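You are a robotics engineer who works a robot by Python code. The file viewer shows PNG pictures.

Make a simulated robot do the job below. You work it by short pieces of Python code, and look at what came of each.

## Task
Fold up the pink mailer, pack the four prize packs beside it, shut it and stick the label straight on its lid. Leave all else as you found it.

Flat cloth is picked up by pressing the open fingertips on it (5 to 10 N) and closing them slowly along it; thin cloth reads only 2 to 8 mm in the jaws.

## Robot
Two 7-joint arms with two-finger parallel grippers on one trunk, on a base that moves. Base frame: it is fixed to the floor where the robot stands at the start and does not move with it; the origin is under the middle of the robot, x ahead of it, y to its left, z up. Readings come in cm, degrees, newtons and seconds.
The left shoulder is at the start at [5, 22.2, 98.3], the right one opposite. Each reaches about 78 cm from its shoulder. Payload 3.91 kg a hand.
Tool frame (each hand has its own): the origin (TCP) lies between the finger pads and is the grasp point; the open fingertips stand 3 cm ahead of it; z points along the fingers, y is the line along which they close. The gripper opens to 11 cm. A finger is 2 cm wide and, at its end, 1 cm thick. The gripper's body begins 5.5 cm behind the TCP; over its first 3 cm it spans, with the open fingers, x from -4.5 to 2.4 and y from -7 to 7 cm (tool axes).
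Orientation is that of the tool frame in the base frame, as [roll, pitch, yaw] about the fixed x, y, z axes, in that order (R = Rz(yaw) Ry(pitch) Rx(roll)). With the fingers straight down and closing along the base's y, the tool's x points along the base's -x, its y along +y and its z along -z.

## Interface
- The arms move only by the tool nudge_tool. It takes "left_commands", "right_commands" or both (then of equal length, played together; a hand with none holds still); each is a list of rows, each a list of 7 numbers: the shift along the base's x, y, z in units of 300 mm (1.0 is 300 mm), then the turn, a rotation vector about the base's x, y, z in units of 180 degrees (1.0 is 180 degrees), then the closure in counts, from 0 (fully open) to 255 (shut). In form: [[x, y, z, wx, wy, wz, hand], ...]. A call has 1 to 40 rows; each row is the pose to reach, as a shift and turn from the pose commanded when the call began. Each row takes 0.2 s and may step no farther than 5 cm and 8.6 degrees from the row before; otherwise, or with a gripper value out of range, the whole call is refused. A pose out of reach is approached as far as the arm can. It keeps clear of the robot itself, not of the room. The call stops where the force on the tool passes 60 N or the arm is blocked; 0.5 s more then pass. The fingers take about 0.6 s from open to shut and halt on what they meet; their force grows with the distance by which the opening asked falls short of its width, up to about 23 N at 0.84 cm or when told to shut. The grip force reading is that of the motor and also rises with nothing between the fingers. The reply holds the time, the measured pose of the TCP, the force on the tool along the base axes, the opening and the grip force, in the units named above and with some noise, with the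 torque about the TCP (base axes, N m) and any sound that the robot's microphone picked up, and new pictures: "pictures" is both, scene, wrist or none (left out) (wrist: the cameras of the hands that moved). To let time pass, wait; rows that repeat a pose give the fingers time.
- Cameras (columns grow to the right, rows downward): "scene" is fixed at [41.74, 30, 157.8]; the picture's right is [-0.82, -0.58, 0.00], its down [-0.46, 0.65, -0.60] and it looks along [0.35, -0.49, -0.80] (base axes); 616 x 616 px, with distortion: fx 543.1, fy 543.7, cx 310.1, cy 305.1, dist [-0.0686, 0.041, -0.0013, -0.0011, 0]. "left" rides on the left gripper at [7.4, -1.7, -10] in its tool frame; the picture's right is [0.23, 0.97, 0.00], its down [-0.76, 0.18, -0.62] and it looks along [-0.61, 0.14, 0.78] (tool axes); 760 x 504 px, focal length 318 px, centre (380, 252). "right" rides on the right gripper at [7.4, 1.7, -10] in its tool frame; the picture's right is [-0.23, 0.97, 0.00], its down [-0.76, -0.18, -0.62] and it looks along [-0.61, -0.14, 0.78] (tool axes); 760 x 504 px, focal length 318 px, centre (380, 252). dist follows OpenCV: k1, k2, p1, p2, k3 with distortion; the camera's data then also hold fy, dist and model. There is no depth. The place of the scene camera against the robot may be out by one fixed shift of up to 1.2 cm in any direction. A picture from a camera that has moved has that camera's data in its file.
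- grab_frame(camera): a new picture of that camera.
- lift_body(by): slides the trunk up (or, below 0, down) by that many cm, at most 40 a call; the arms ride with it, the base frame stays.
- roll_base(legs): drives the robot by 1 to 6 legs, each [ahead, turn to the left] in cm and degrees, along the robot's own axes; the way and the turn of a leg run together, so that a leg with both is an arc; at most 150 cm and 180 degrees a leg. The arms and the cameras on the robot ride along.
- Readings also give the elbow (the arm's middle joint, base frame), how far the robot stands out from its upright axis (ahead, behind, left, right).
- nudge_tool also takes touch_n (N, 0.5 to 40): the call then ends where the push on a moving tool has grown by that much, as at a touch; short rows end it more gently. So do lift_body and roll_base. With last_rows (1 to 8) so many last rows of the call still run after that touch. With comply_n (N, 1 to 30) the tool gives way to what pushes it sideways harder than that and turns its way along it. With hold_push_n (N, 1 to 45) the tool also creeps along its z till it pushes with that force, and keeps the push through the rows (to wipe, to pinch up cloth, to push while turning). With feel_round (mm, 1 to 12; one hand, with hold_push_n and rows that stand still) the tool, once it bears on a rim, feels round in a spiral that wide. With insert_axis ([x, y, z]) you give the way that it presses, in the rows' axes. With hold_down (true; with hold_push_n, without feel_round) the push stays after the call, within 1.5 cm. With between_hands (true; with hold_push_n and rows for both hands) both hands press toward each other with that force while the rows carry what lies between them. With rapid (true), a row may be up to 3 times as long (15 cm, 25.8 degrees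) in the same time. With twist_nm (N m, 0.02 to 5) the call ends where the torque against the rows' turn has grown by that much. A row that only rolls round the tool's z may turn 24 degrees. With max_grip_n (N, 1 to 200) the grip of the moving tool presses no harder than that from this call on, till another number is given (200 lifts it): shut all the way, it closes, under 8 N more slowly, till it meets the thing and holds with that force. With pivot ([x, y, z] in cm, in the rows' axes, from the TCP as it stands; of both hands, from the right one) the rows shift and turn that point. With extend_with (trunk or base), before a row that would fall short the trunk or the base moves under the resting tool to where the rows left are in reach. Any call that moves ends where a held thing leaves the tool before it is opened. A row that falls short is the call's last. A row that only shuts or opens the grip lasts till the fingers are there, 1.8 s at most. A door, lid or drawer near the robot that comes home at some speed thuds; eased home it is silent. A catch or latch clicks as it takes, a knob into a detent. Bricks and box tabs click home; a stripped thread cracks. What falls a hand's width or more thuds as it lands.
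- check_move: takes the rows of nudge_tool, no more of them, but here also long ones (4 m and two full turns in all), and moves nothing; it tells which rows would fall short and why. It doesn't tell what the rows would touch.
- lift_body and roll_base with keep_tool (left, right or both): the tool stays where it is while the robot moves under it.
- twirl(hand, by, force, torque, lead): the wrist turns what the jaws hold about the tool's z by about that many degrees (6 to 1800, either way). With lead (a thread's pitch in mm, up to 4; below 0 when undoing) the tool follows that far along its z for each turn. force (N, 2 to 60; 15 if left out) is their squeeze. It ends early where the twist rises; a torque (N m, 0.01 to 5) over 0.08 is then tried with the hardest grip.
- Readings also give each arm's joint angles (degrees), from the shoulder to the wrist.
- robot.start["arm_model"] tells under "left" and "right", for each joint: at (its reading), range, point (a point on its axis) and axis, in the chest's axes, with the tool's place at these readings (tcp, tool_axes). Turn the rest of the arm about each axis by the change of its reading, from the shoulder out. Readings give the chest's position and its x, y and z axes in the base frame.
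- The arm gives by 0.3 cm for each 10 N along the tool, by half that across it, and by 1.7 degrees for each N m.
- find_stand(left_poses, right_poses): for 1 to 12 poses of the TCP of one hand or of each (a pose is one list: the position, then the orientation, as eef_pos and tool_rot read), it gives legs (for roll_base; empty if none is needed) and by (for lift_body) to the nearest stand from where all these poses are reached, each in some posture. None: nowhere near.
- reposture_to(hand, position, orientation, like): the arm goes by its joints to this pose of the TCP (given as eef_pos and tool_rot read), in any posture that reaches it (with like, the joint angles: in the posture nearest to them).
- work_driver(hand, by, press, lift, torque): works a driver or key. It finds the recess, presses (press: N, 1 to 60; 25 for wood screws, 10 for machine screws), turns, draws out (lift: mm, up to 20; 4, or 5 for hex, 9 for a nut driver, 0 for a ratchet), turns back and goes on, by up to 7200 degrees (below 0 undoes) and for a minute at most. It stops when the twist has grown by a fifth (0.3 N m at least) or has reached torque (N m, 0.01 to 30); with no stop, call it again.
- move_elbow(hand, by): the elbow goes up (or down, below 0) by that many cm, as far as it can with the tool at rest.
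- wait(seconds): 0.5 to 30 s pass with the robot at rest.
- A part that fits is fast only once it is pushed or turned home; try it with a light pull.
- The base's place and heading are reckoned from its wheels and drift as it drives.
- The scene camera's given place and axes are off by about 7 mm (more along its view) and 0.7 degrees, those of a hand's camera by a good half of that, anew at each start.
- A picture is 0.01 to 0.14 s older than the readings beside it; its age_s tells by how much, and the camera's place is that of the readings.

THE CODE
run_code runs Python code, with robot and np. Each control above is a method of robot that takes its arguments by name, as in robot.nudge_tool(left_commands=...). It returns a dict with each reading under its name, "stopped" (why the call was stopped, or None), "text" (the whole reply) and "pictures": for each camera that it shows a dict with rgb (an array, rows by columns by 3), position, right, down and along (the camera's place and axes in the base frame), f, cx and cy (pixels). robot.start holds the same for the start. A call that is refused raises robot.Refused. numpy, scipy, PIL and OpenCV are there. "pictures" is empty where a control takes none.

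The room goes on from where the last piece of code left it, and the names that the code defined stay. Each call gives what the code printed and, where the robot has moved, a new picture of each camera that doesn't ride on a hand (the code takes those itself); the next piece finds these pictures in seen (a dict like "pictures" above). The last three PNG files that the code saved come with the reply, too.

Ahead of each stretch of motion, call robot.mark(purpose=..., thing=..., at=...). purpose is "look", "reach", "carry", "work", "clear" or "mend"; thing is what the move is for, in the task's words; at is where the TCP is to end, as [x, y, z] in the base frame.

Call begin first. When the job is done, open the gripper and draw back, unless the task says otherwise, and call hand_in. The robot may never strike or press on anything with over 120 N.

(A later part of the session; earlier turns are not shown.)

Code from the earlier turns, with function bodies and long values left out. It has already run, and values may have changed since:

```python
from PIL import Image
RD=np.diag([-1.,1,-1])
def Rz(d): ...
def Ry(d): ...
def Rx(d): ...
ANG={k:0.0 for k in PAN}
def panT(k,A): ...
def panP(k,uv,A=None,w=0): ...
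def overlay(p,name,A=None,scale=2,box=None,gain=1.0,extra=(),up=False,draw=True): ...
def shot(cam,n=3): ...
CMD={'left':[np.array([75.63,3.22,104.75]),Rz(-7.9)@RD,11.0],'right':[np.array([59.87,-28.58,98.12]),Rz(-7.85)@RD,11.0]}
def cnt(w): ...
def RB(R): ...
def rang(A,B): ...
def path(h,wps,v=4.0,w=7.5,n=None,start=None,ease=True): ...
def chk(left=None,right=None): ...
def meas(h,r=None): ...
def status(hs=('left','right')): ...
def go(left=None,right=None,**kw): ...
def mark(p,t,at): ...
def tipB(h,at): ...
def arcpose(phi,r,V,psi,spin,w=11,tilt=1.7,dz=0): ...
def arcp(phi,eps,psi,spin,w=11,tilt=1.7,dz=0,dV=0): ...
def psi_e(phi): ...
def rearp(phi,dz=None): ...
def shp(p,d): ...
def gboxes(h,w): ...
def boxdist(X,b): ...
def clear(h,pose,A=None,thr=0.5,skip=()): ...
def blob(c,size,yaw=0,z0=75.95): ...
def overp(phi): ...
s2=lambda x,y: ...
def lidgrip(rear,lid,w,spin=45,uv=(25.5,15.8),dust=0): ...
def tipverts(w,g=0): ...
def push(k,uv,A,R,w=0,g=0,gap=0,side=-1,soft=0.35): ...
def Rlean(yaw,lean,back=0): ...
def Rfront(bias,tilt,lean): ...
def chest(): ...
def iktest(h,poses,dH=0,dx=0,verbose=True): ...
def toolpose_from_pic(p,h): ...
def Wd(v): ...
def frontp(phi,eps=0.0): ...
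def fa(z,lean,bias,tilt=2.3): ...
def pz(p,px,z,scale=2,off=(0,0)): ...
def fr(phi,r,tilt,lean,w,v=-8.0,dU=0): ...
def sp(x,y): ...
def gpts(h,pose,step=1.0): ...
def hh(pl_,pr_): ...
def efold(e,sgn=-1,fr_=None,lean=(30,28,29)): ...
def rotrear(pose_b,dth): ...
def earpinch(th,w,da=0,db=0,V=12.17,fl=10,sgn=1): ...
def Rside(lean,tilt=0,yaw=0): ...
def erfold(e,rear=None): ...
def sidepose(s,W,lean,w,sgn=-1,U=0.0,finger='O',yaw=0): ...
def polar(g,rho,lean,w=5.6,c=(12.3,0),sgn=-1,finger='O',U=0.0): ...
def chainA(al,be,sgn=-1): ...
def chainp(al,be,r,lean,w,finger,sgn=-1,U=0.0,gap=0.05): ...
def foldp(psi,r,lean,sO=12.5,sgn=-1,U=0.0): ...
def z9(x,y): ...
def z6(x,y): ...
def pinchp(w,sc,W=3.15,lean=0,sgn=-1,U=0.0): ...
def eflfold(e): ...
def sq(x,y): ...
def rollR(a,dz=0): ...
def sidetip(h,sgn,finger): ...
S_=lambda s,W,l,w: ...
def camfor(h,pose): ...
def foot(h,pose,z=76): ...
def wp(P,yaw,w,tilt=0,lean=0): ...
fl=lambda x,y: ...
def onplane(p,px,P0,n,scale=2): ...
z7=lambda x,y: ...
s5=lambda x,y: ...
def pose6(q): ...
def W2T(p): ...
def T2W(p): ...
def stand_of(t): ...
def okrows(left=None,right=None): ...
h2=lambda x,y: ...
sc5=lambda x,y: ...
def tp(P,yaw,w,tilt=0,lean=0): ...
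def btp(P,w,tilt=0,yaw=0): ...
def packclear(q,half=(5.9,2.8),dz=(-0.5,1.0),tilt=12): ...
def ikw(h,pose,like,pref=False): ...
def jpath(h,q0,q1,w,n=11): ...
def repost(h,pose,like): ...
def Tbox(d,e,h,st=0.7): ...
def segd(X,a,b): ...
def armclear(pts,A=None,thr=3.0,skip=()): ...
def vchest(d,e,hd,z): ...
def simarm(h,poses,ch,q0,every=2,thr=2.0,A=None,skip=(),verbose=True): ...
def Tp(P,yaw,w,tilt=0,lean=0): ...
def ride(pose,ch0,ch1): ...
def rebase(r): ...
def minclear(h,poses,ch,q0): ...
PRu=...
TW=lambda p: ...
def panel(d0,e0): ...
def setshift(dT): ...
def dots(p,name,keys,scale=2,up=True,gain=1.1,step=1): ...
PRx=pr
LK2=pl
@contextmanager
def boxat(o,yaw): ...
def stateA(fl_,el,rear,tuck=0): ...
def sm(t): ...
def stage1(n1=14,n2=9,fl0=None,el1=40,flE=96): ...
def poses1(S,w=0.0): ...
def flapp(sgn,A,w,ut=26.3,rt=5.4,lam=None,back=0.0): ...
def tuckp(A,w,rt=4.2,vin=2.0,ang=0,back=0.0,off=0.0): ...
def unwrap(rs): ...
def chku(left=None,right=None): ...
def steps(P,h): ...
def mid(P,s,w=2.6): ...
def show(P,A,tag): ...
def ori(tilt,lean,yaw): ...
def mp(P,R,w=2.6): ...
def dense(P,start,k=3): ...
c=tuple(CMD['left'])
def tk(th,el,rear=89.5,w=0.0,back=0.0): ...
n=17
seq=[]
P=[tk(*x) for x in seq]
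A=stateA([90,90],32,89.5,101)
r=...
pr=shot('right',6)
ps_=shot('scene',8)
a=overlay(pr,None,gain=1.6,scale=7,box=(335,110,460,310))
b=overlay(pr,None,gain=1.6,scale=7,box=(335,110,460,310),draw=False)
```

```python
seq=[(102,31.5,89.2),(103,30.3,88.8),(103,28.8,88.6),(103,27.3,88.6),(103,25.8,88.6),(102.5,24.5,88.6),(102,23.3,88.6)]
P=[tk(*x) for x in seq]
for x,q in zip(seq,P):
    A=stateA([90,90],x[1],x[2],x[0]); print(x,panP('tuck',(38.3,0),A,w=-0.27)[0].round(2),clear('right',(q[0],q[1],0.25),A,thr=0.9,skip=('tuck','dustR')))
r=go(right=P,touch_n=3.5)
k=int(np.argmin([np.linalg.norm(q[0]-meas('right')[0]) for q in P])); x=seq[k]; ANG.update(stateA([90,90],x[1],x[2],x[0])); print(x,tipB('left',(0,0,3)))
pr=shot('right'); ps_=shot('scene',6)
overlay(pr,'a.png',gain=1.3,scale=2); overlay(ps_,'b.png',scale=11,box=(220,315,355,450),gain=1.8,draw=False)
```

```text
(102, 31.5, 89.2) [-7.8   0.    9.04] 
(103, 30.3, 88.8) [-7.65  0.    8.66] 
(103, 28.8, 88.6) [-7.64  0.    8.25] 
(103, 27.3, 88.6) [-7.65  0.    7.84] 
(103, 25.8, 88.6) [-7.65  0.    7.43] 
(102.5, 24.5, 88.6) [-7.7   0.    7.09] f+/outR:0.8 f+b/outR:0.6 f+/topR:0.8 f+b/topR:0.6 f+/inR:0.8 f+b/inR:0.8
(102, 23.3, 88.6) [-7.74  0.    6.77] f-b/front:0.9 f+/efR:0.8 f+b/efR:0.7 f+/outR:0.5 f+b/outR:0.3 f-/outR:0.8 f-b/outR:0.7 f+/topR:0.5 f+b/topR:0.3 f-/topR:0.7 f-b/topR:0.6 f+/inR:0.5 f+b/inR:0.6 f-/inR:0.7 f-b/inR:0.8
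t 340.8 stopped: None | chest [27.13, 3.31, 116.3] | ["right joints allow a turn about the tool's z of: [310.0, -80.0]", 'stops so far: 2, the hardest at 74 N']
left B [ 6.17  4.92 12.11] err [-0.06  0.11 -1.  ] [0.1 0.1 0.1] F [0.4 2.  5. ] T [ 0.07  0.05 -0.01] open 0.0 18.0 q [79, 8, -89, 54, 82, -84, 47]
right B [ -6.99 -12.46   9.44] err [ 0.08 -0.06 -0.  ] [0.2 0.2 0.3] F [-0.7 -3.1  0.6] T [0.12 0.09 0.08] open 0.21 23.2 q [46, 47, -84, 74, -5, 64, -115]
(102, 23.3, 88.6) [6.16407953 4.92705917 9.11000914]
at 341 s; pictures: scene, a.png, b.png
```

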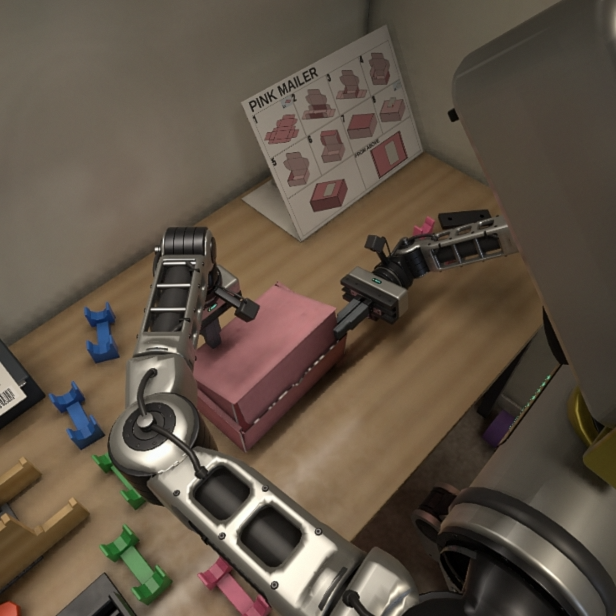

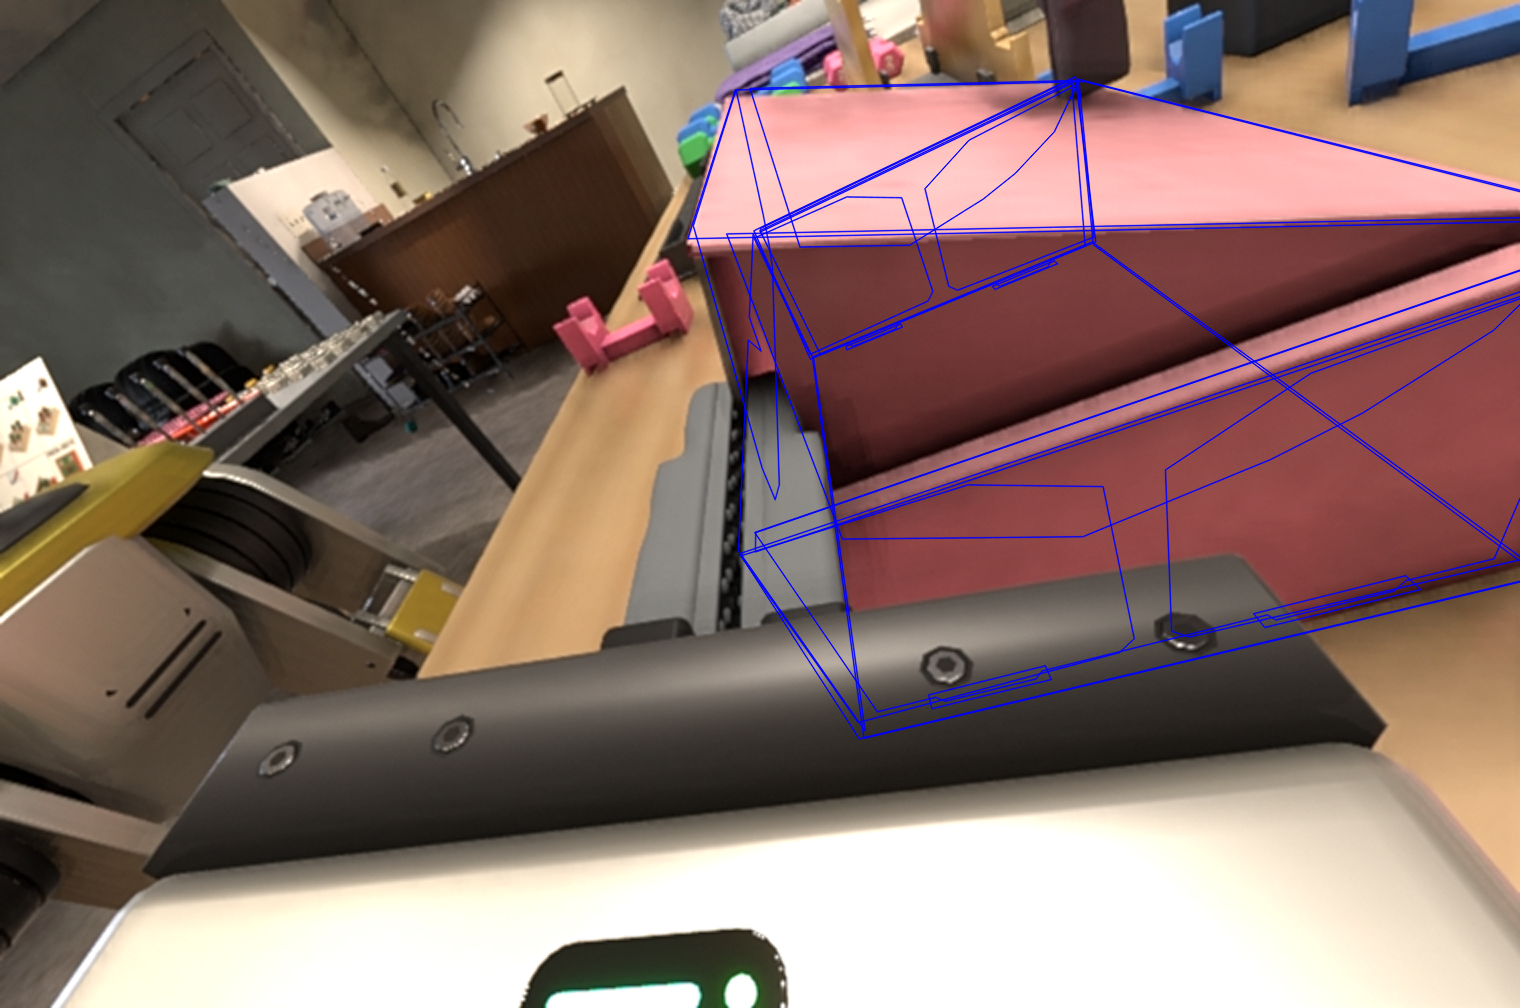

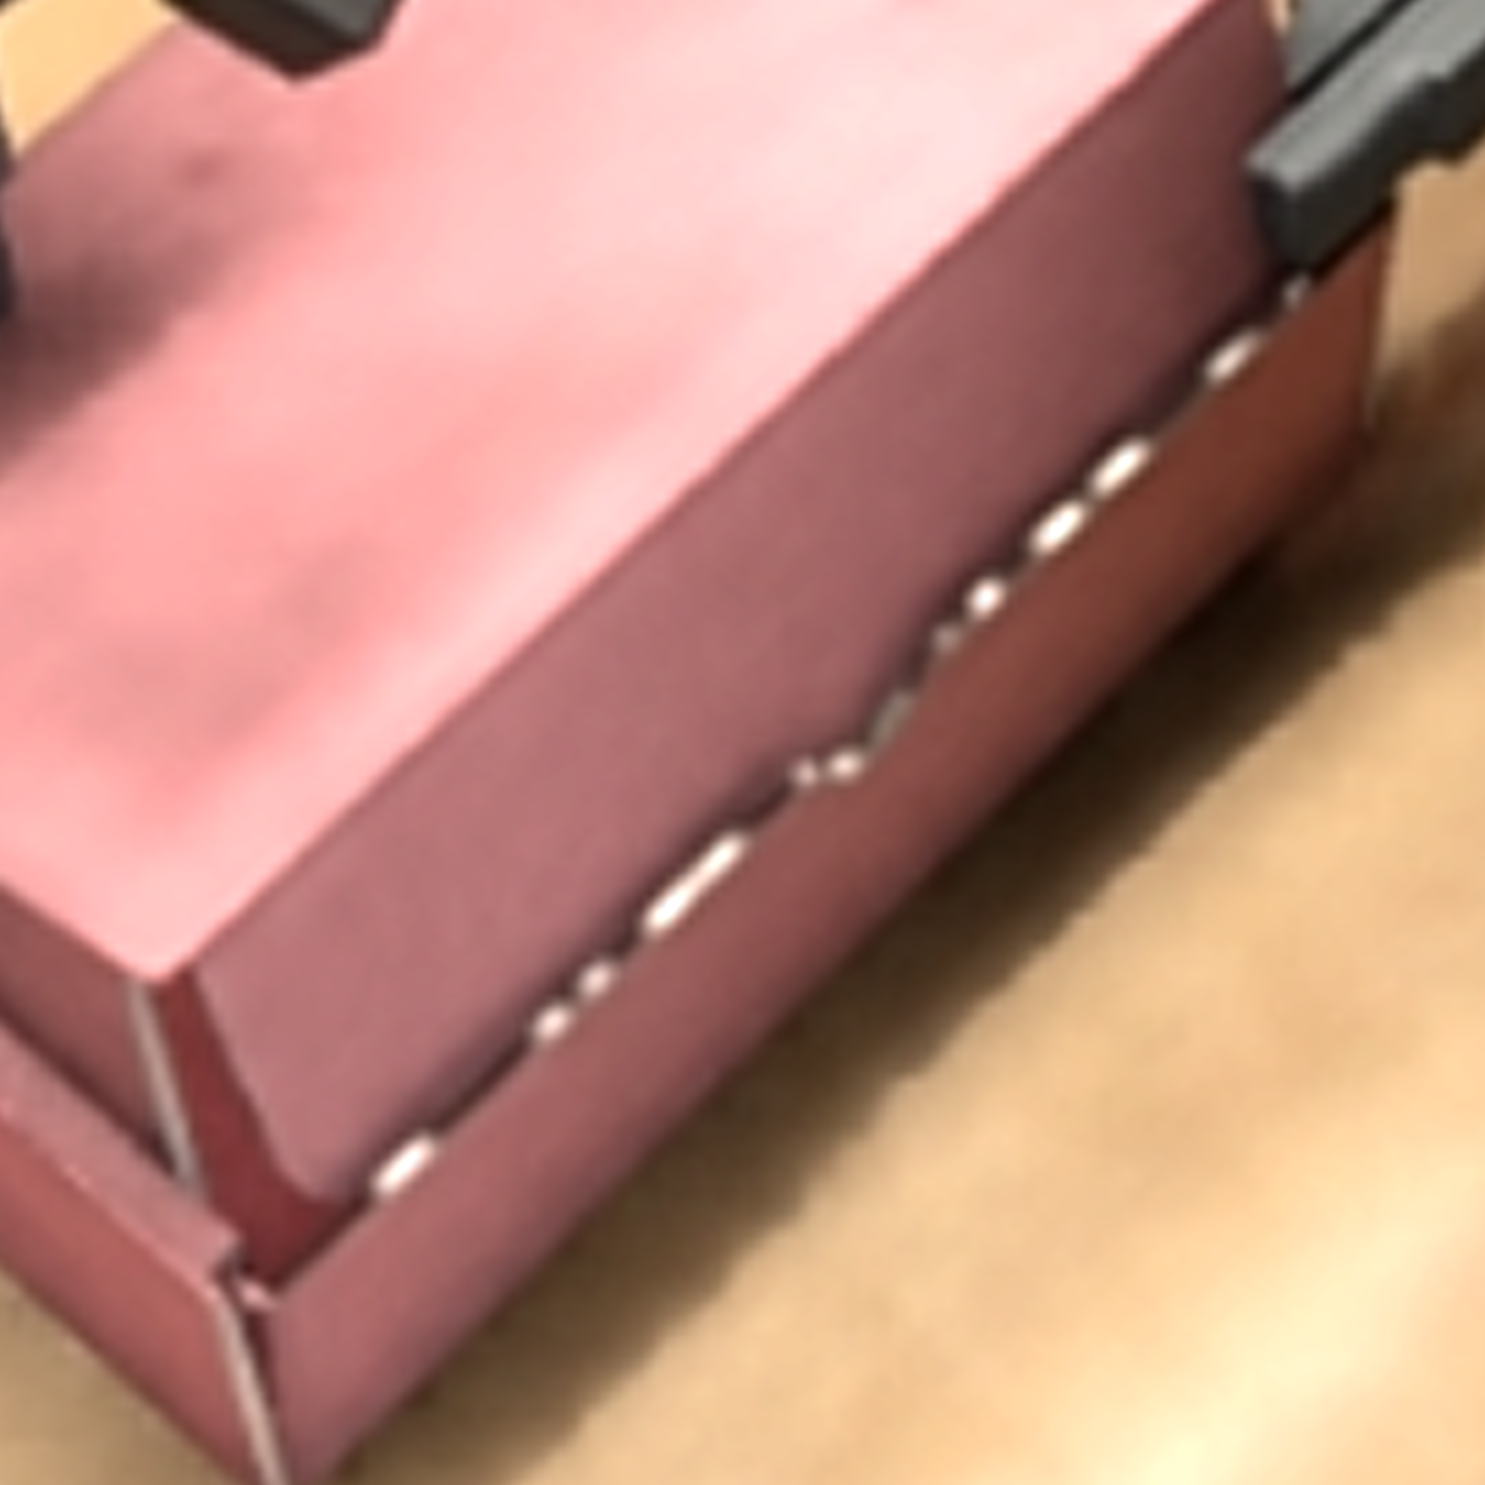

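```python
c=tuple(CMD['right']); nout=RB(panT('tuck',ANG)[:3,:3])[:,2]*-1; print(nout, c[1][:,1])
op=(c[0]+0.30*nout+[0,0,0.03],c[1],0.7)
o2=[(op[0]-d*c[1][:,2]+[0,0,0.1*d/3],c[1],0.7) for d in (0.8,2.0,3.4)]
def Rr_(lean,yaw=-90,tilt=0): return RB(Rx(lean)@Ry(-tilt)@Rz(yaw)@RD)
print(rang(Rr_(90),c[1]))
P=path('right',[mp((-6.8,-14.2,13),Rr_(75),0.5),mp((-5.8,-10,16.3),Rr_(55),0),mp((-4.9,-4.5,15.8),Rr_(40),0),mp((-4.6,-3.5,14.3),Rr_(36),0)],start=o2[-1],v=3.5)
print(len(P),[(i,s) for i,s in enumerate(clear('right',q,thr=0.9) for q in dense(P,o2[-1],2)) if s],min(hh(tuple(CMD['left']),q) for q in P))
pe=mp((-5.3,-3.5,8.0),Rr_(36),0); print(hh(tuple(CMD['left']),pe))
if chk(right=[op]+o2+P+[pe]):
    mark('clear','tuck of the mailer lid',o2[-1][0])
    r=go(right=[op,op]+o2,touch_n=8)
    ps_=shot('scene',4); overlay(ps_,'b.png',scale=5,box=(160,260,400,470),gain=1.5,draw=False)
    pr=shot('right'); overlay(pr,'a.png',gain=1.3,scale=2); print(tipB('left',(0,0,3)))
```

```text
[-0.97524275  0.10250214  0.19594614] [ 0.97524275 -0.10250214 -0.19594614]
11.300000000000015
10 [(18, 'f-/lid:0.7 f-/tuck:0.7'), (19, 'f+/lid:0.5 f-/lid:0.2 f-/tuck:0.6')] (3.2, 'cam')
(3.3, 'cam')
check: every row is in reach
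t 342.9 stopped: None | chest [27.09, 3.26, 116.39] | ["right joints allow a turn about the tool's z of: [310.0, -80.0]", 'stops so far: 2, the hardest at 74 N']
left B [ 6.18  4.78 12.1 ] err [-0.04 -0.03 -1.01] [-0.1  0.1  0. ] F [-1.1  0.5  7.5] T [0.01 0.1  0.02] open 0.0 17.8 q [79, 7, -89, 53, 82, -83, 46]
right B [ -7.51 -15.77   9.76] err [-0.13  0.02  0.1 ] [-0.2 -0.2  0.2] F [-0.9  0.2 -0.1] T [-0.    0.02 -0.02] open 0.58 0.0 q [47, 51, -84, 73, -4, 68, -116]
[6.17872264 4.77736329 9.10000914]
at 343 s; pictures: scene, b.png, a.png
```

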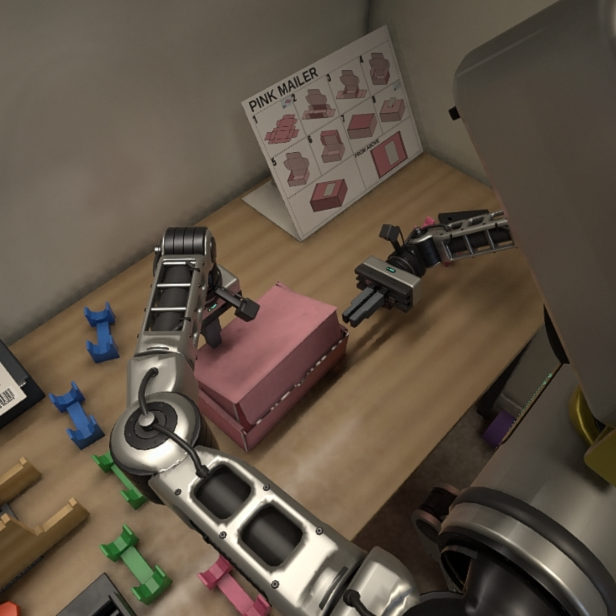

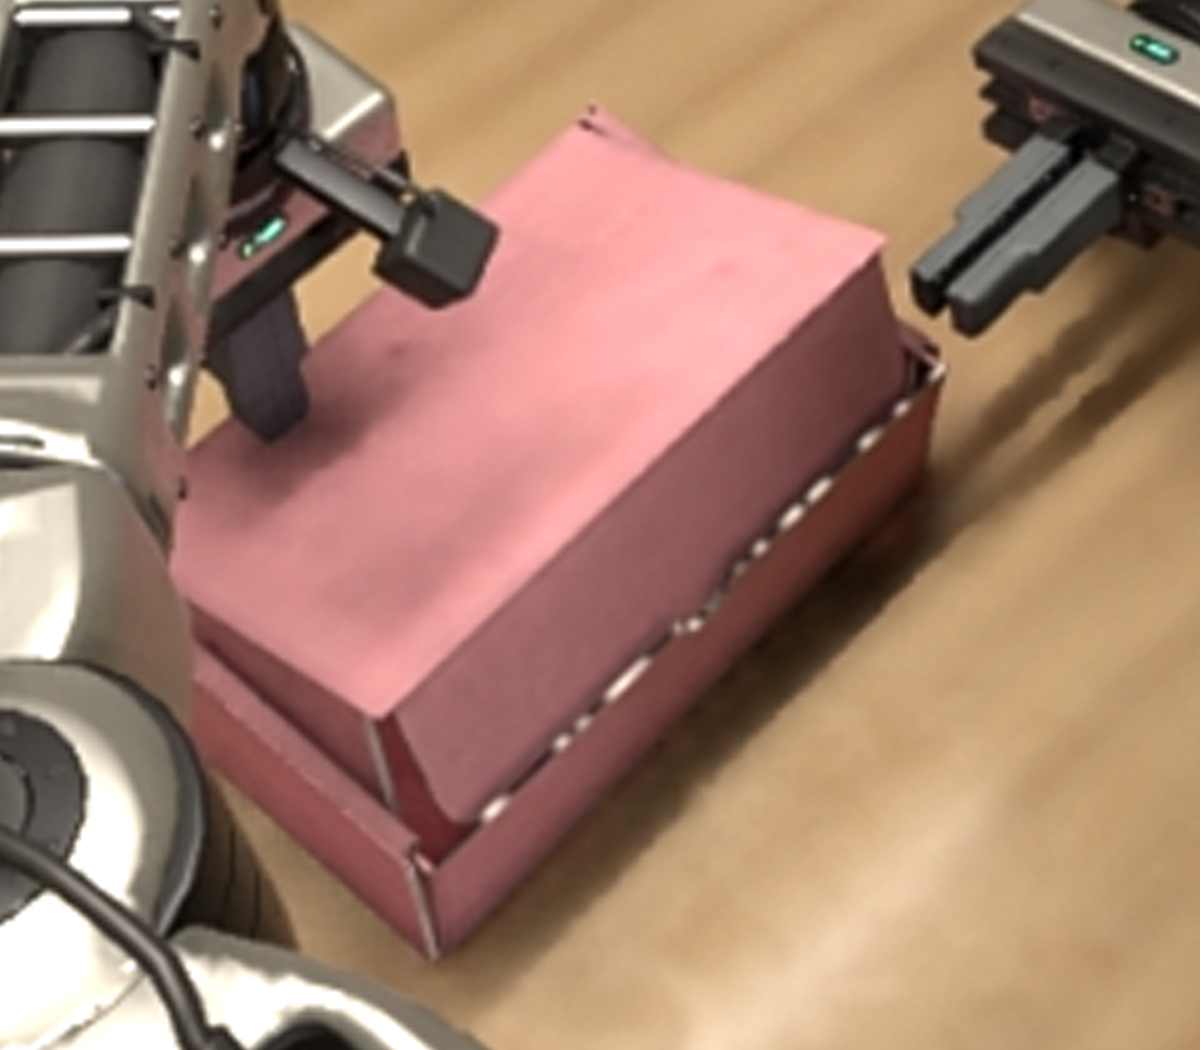

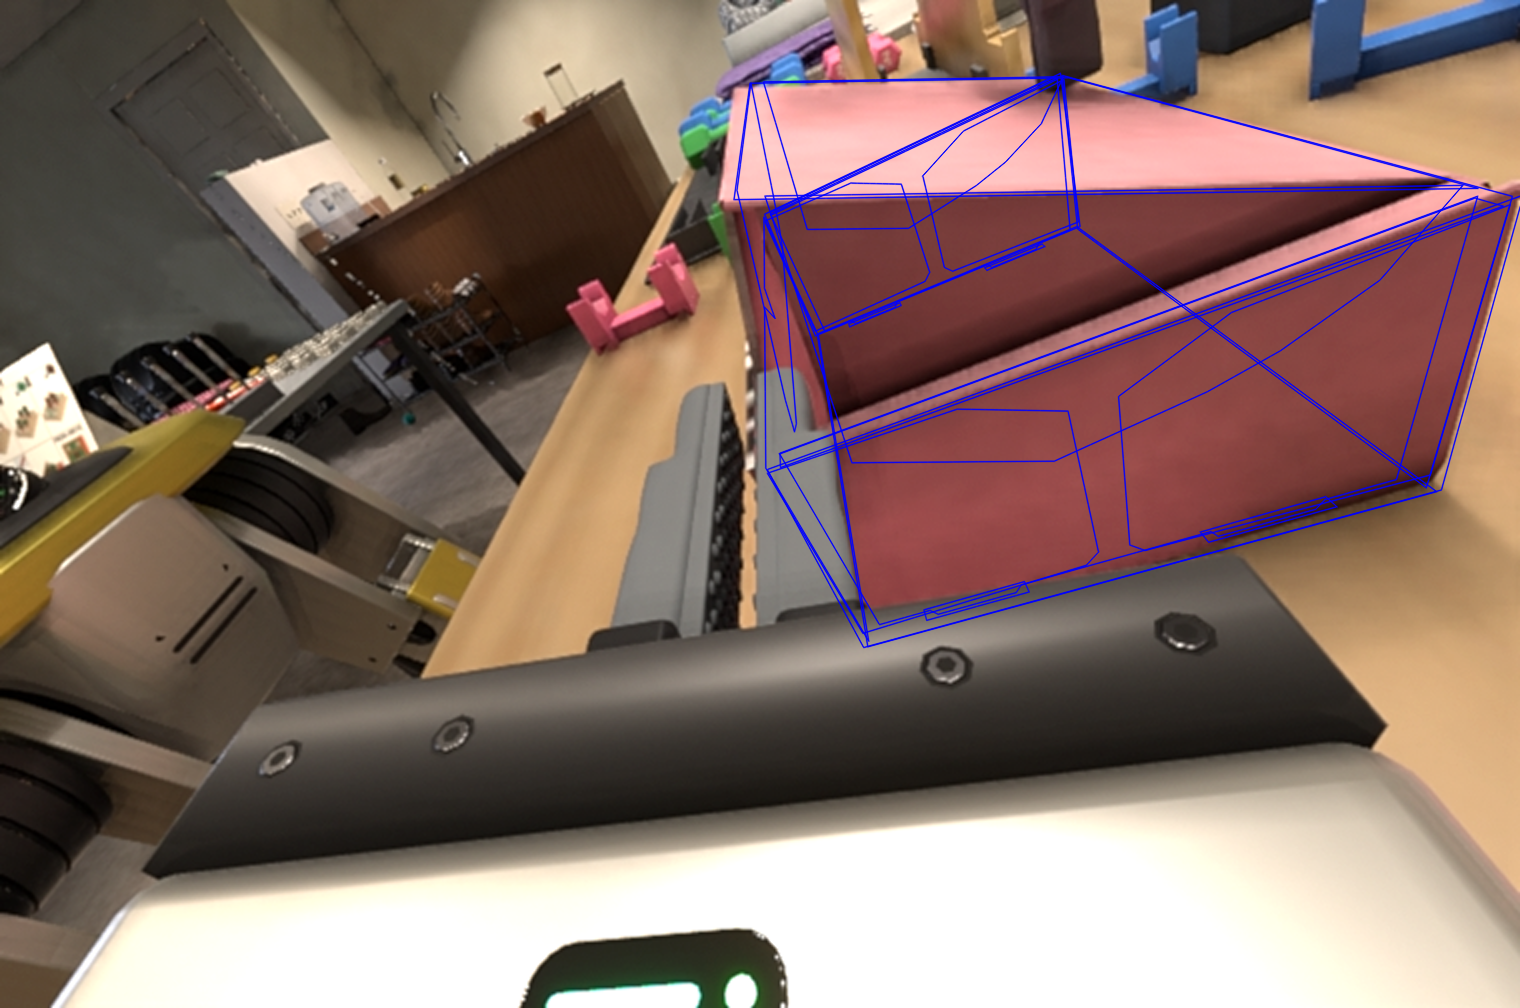

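```python
P=path('right',[mp((-7,-14.2,13),Rr_(75),0.5),mp((-5.8,-10,16.5),Rr_(55),0),mp((-4.9,-4.8,16.2),Rr_(40),0),mp((-4.6,-3.8,14.9),Rr_(36),0)],v=3.5)
print([(i,s) for i,s in enumerate(clear('right',q,thr=0.9) for q in dense(P,tuple(CMD['right']),2)) if s],min(hh(tuple(CMD['left']),q) for q in P))
if chk(right=P):
    mark('reach','mailer lid',P[-1][0])
    r=go(right=P)
    if not r['stopped']:
        D=[mp((-4.6-0.8*sm(i/8),-3.8,14.9-i*0.9),Rr_(36),0) for i in range(1,9)]
        mark('work','mailer lid',D[-1][0])
        r=go(right=D,touch_n=13); print(tipB('right',(0,0,3)),tipB('left',(0,0,3)),[l for l in r['text'].split('\n') if 'heard' in l])
    ps_=shot('scene',4); overlay(ps_,'b.png',scale=5,box=(160,260,400,470),gain=1.5,draw=False)
    pr=shot('right'); overlay(pr,'a.png',gain=1.2,scale=2,draw=False); pl=shot('left'); overlay(pl,'c.png',gain=1.2,scale=2,draw=False)
```

```text
[(19, 'f-/lid:0.7 f-/tuck:0.8')] (3.4, 'cam')
check: every row is in reach
t 345.4 stopped: None | chest [27.19, 3.2, 116.09] | ["right joints allow a turn about the tool's z of: [250.0, -130.0]", 'stops so far: 2, the hardest at 74 N']
left B [ 6.19  4.78 12.09] err [-0.03 -0.03 -1.02] [-0.1  0.1  0. ] F [-1.1 -0.1  5.6] T [-0.02  0.07 -0.02] open 0.0 18.6 q [80, 7, -89, 54, 82, -84, 46]
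right B [-4.58 -5.42 17.27] err [ 0.02  0.13 -0.05] [-0.1  0.1  0.2] F [-0.3  0.5  0. ] T [ 0.   -0.04 -0.01] open 0.0 18.1 q [97, 39, -113, 101, -62, 42, -45]
t 348.6 stopped: None | chest [27.17, 3.2, 116.1] | ["right joints allow a turn about the tool's z of: [260.0, -130.0]", 'stops so far: 2, the hardest at 74 N']
left B [ 6.23  4.88 11.44] err [ 0.01  0.07 -1.67] [-0.  -0.1  0.1] F [-0.1 -0.6  0. ] T [ 0.03 -0.01  0.02] open 0.0 18.2 q [79, 7, -89, 53, 82, -83, 46]
right B [-5.39 -5.55 10.63] err [0.01 0.01 0.5 ] [ 0.1 -0.3  0.1] F [-0.1 -2.3  8.7] T [ 0.05 -0.02  0.  ] open 0.0 17.6 q [88, 37, -115, 98, -66, 35, -48]
[-5.38254611 -3.78610481  8.20606358] [6.23945835 4.87838709 8.44000457] []
at 349 s; pictures: scene, b.png, a.png, c.png
```

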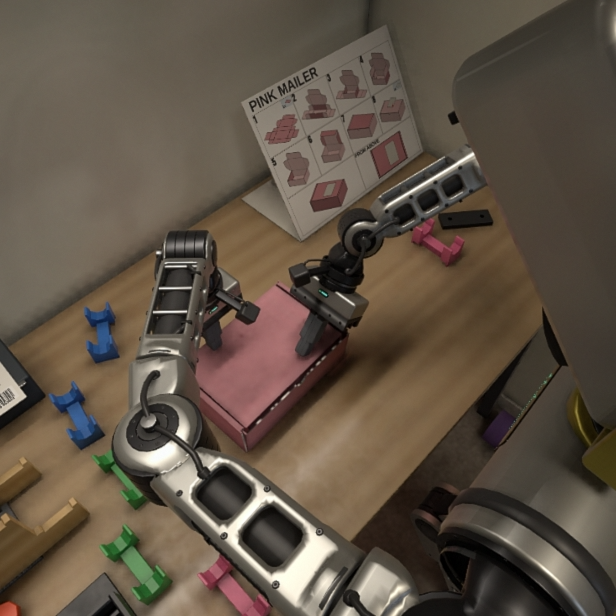

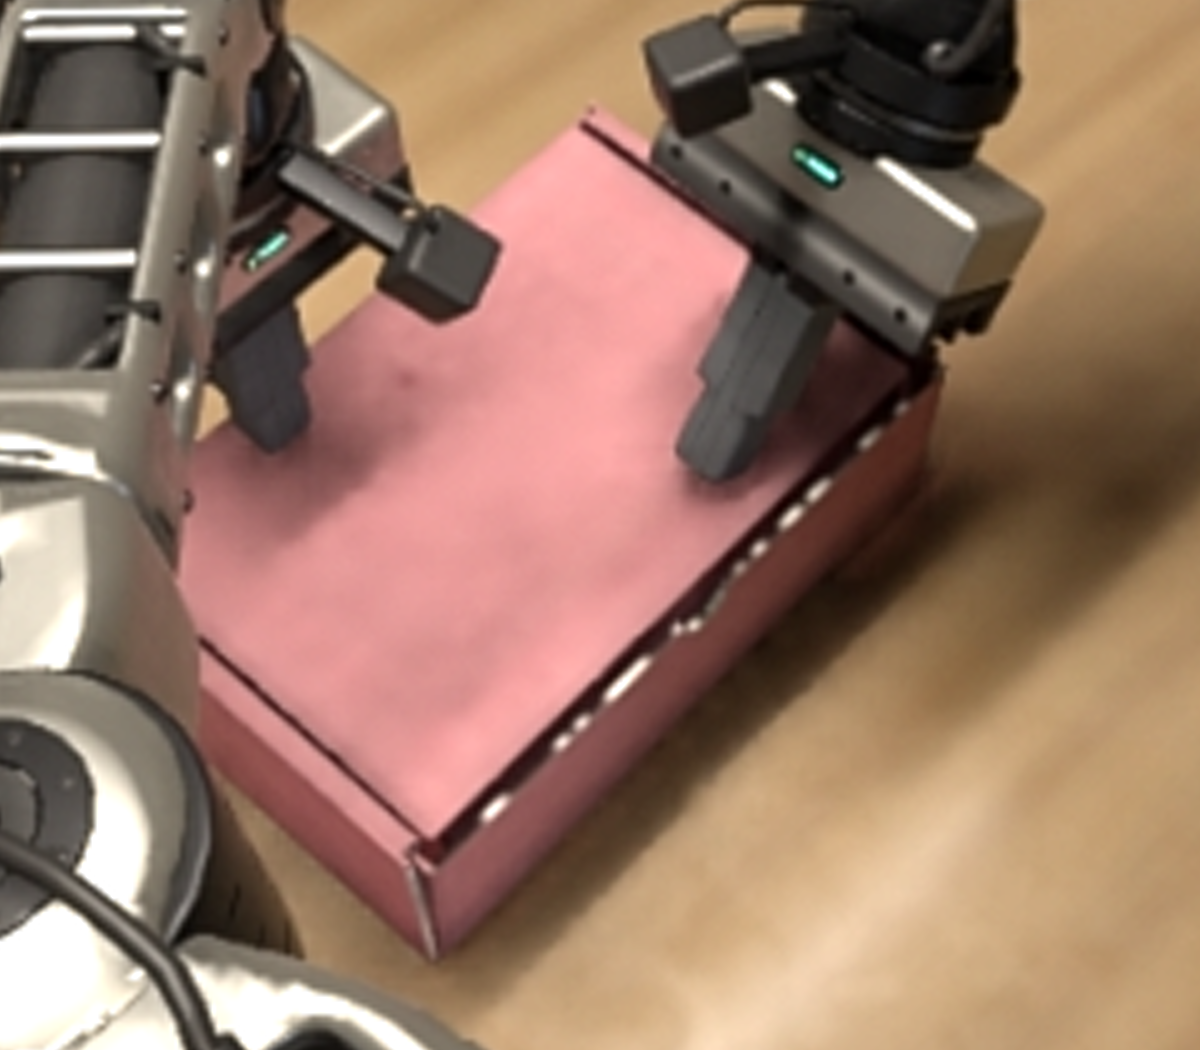

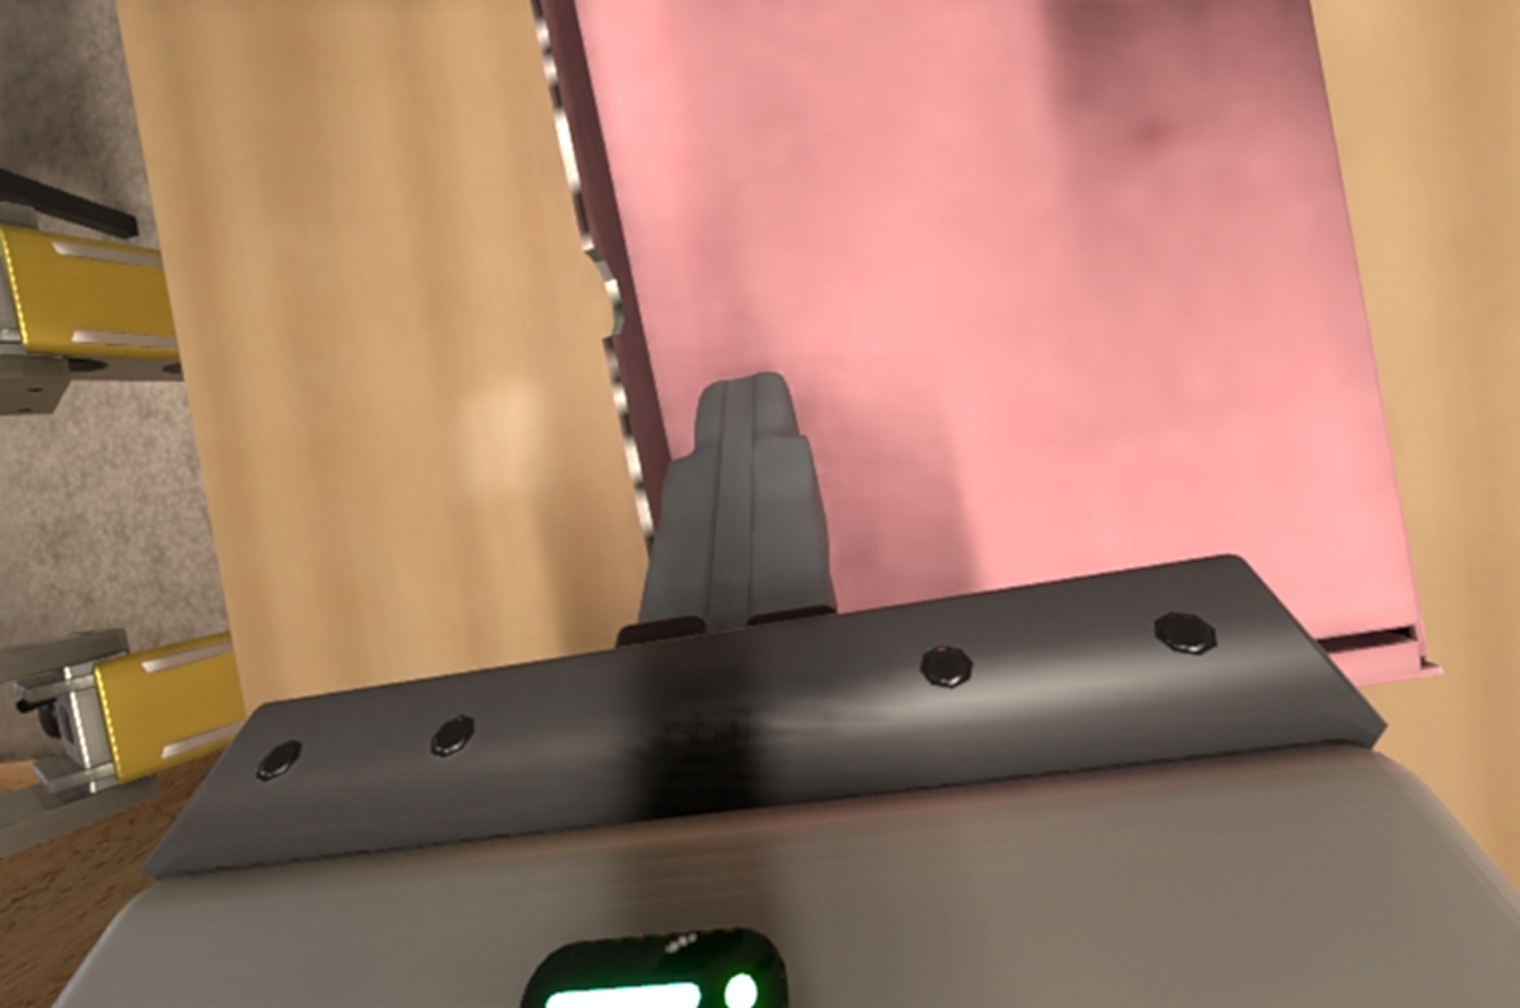

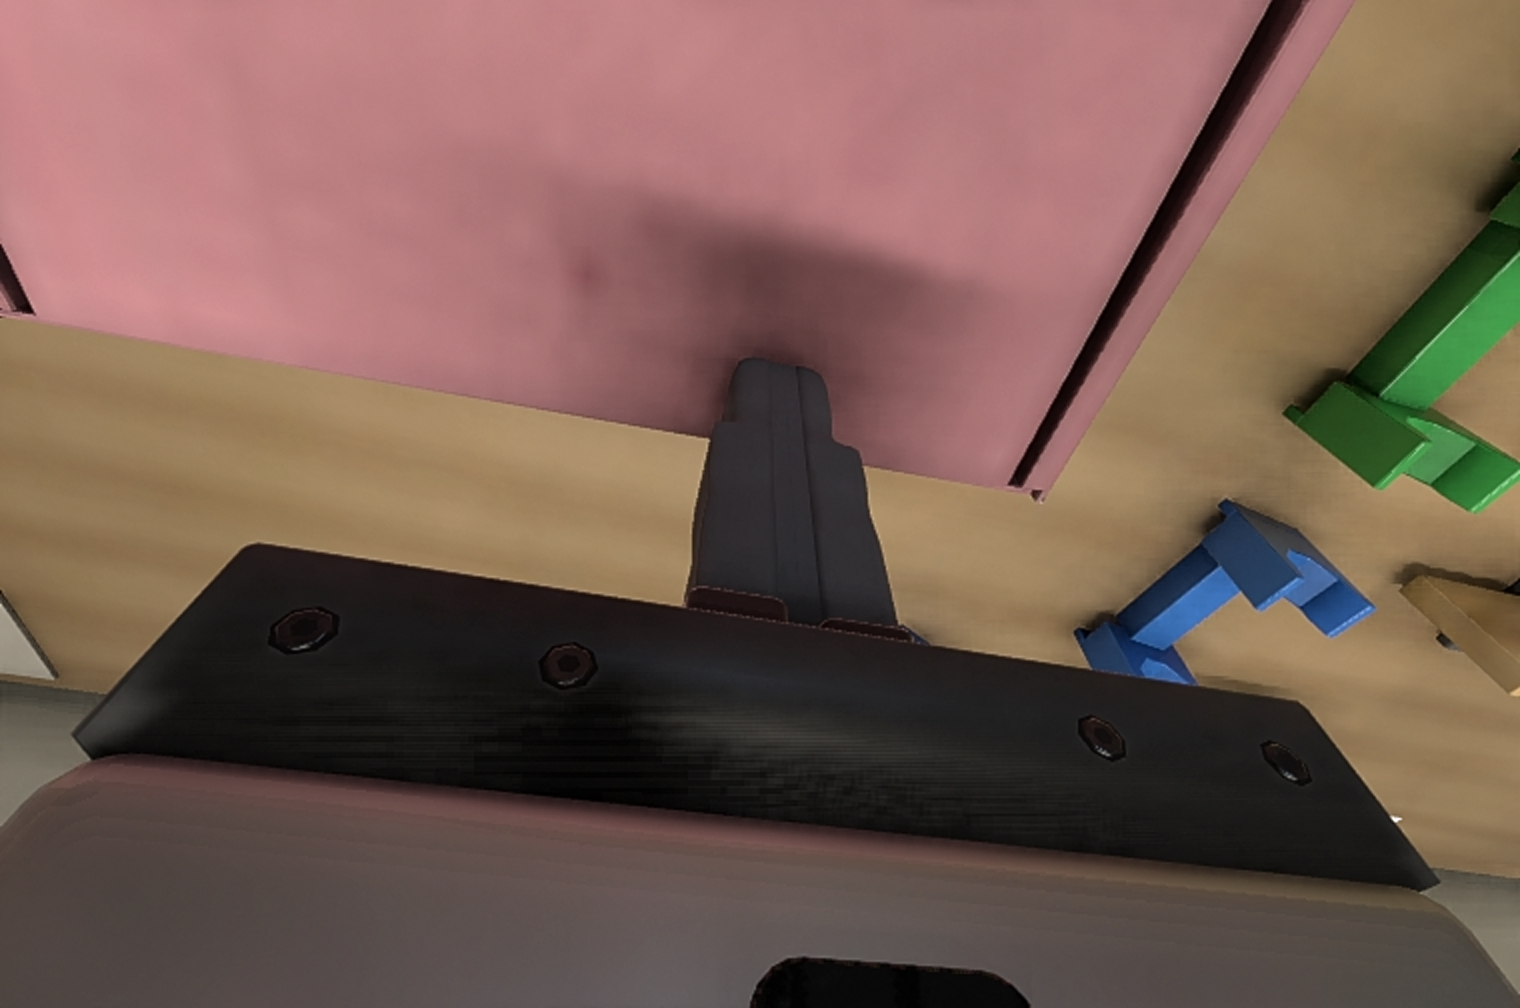

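```python
ANG.update(stateA([90,90],-1,90,89)); ANG['front']=87.5
a=overlay(LK2,None,scale=9,draw=False,up=True,gain=1.1,box=(65,155,210,275)); b=overlay(PRx,None,scale=9,draw=False,up=True,gain=1.0,box=(555,155,680,275))
Image.fromarray(a).save('a.png'); Image.fromarray(b).save('b.png')
overlay(PRu,'c.png',scale=9,draw=False,up=True,gain=1.1,box=(20,120,160,235))
```

```text
at 349 s; pictures: a.png, b.png, c.png
```

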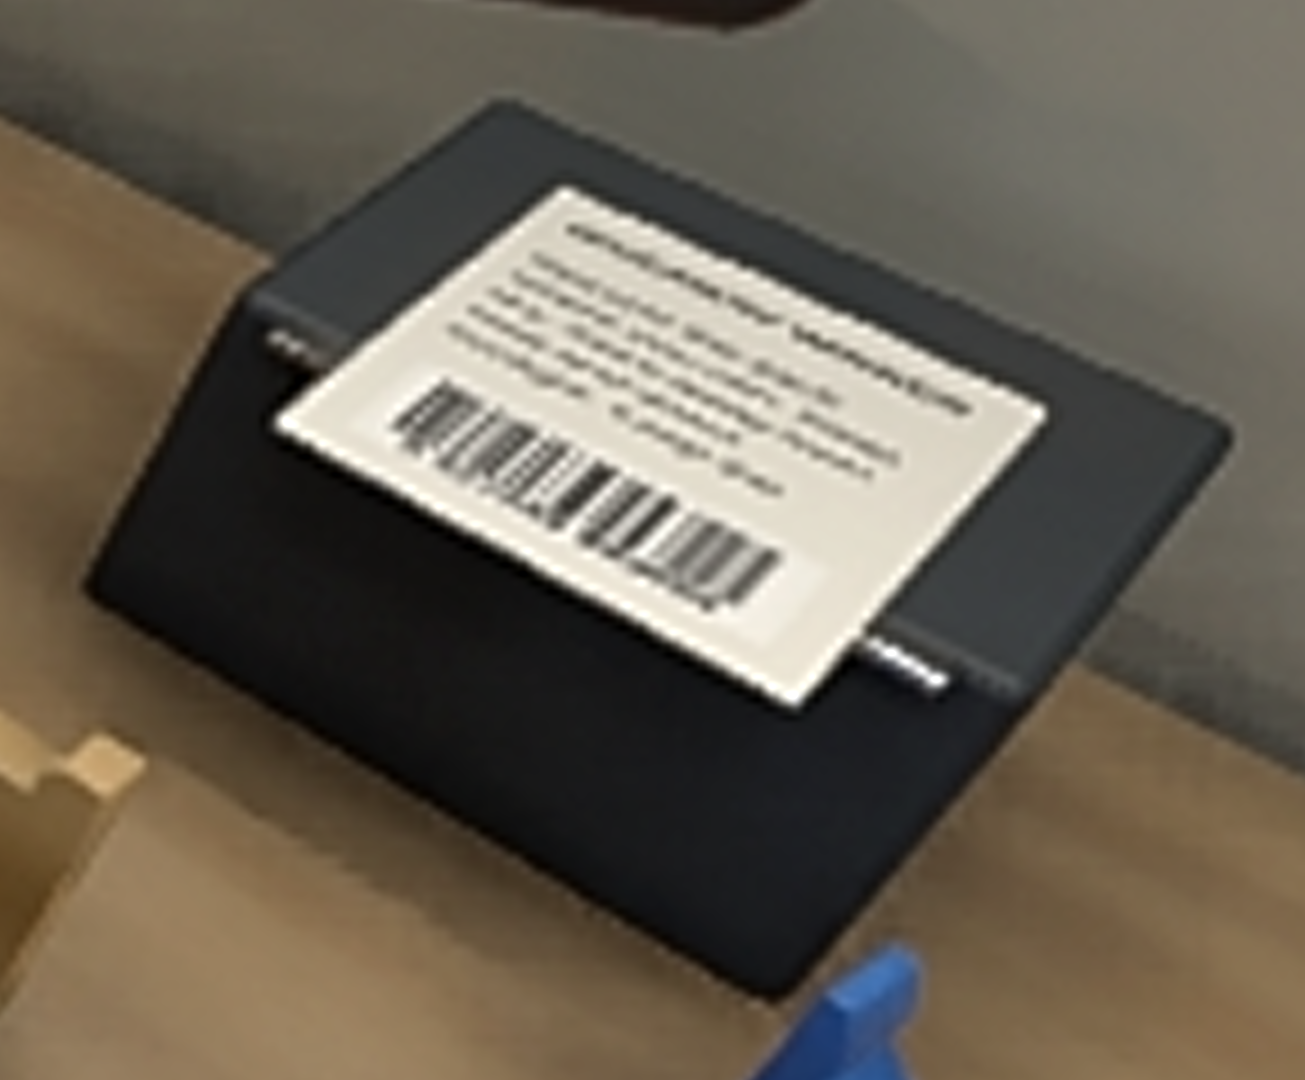

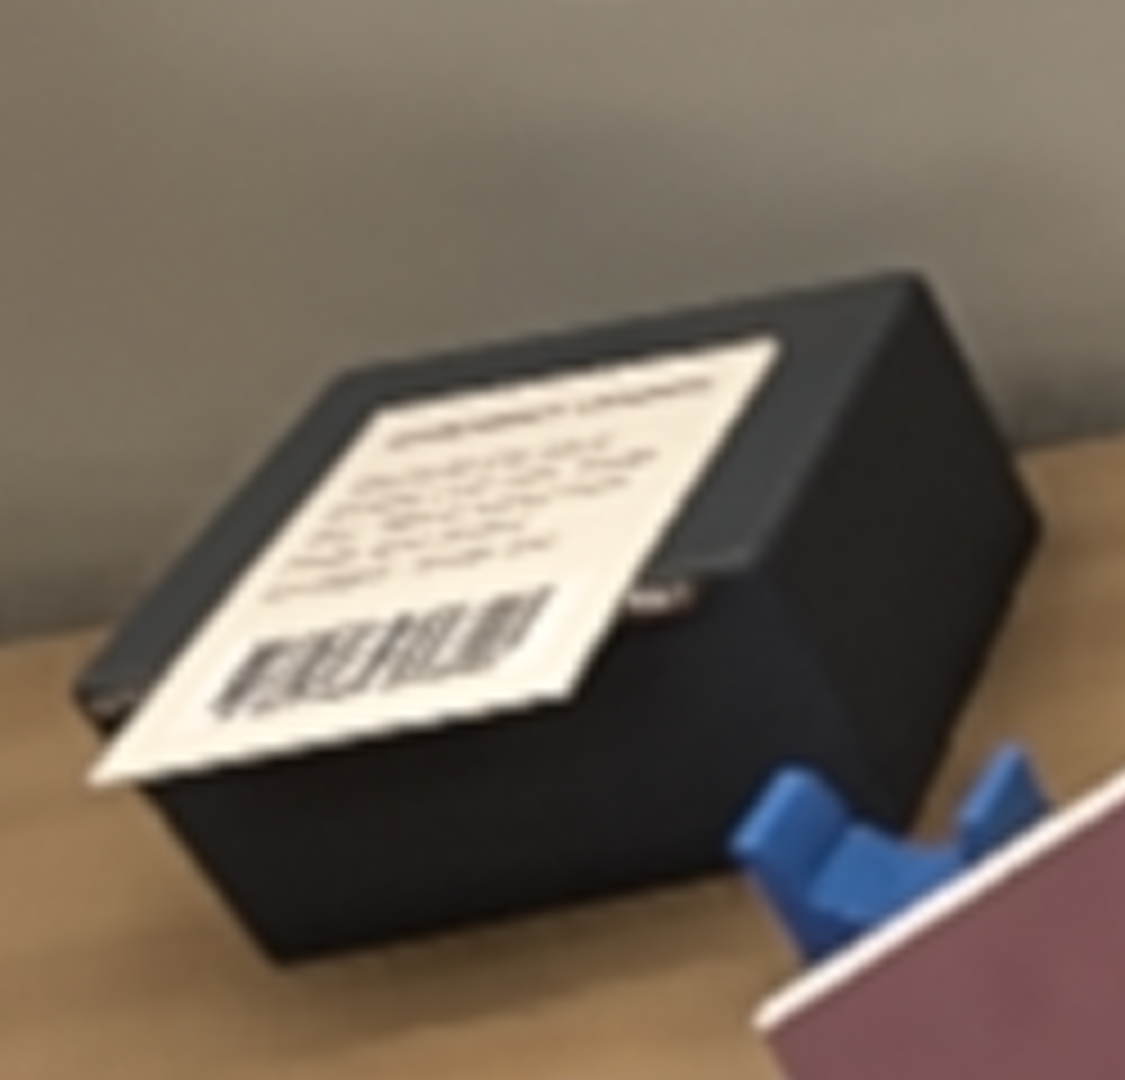

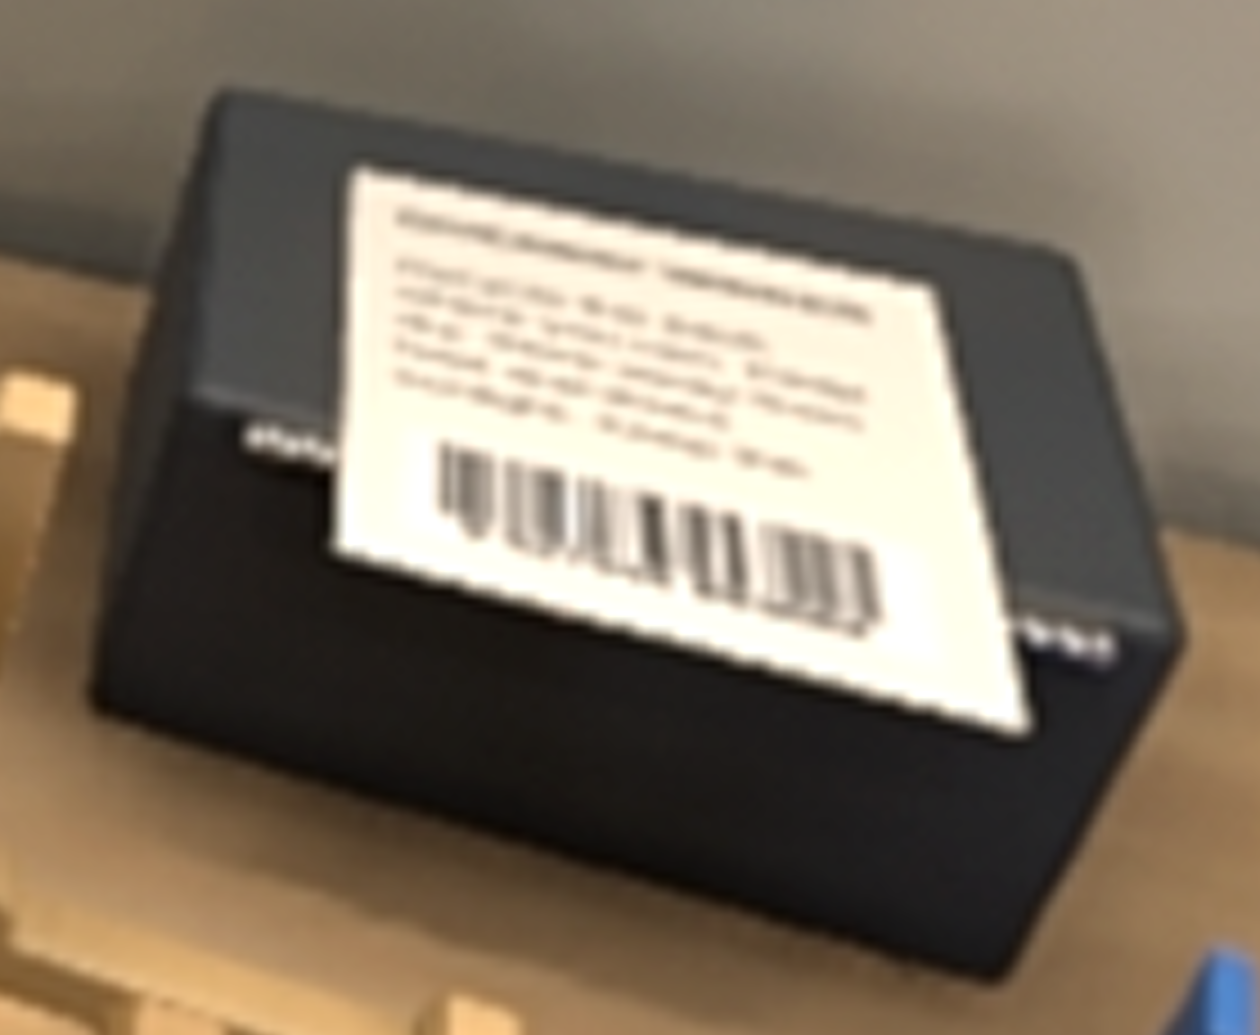

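```python
S=shot('scene',4); L=shot('left',3); Rr=shot('right',3)
Image.fromarray(S['rgb'].astype(np.uint8)).resize((1232,1232),Image.BICUBIC).save('s.png')
Image.fromarray(L['rgb'].astype(np.uint8)).resize((1520,1008),Image.BICUBIC).save('l.png')
Image.fromarray(Rr['rgb'].astype(np.uint8)).resize((1520,1008),Image.BICUBIC).save('r.png')
status()
print(chest())
```

```text
left B [ 6.23  4.88 11.44] err [ 0.01  0.07 -1.67] [-0.  -0.1  0.1] F [-0.1 -0.6  0. ] T [ 0.03 -0.01  0.02] open 0.0 18.2 q [79, 7, -89, 53, 82, -83, 46]
right B [-5.39 -5.55 10.63] err [0.01 0.01 0.5 ] [ 0.1 -0.3  0.1] F [-0.1 -2.3  8.7] T [ 0.05 -0.02  0.  ] open 0.0 17.6 q [88, 37, -115, 98, -66, 35, -48]
(array([ 27.17,   3.2 , 116.1 ]), array([[ 9.946e-01,  1.042e-01, -8.000e-04],
       [-1.042e-01,  9.946e-01, -1.000e-04],
       [ 8.000e-04,  2.000e-04,  1.000e+00]]))
at 349 s; pictures: s.png, l.png, r.png
```

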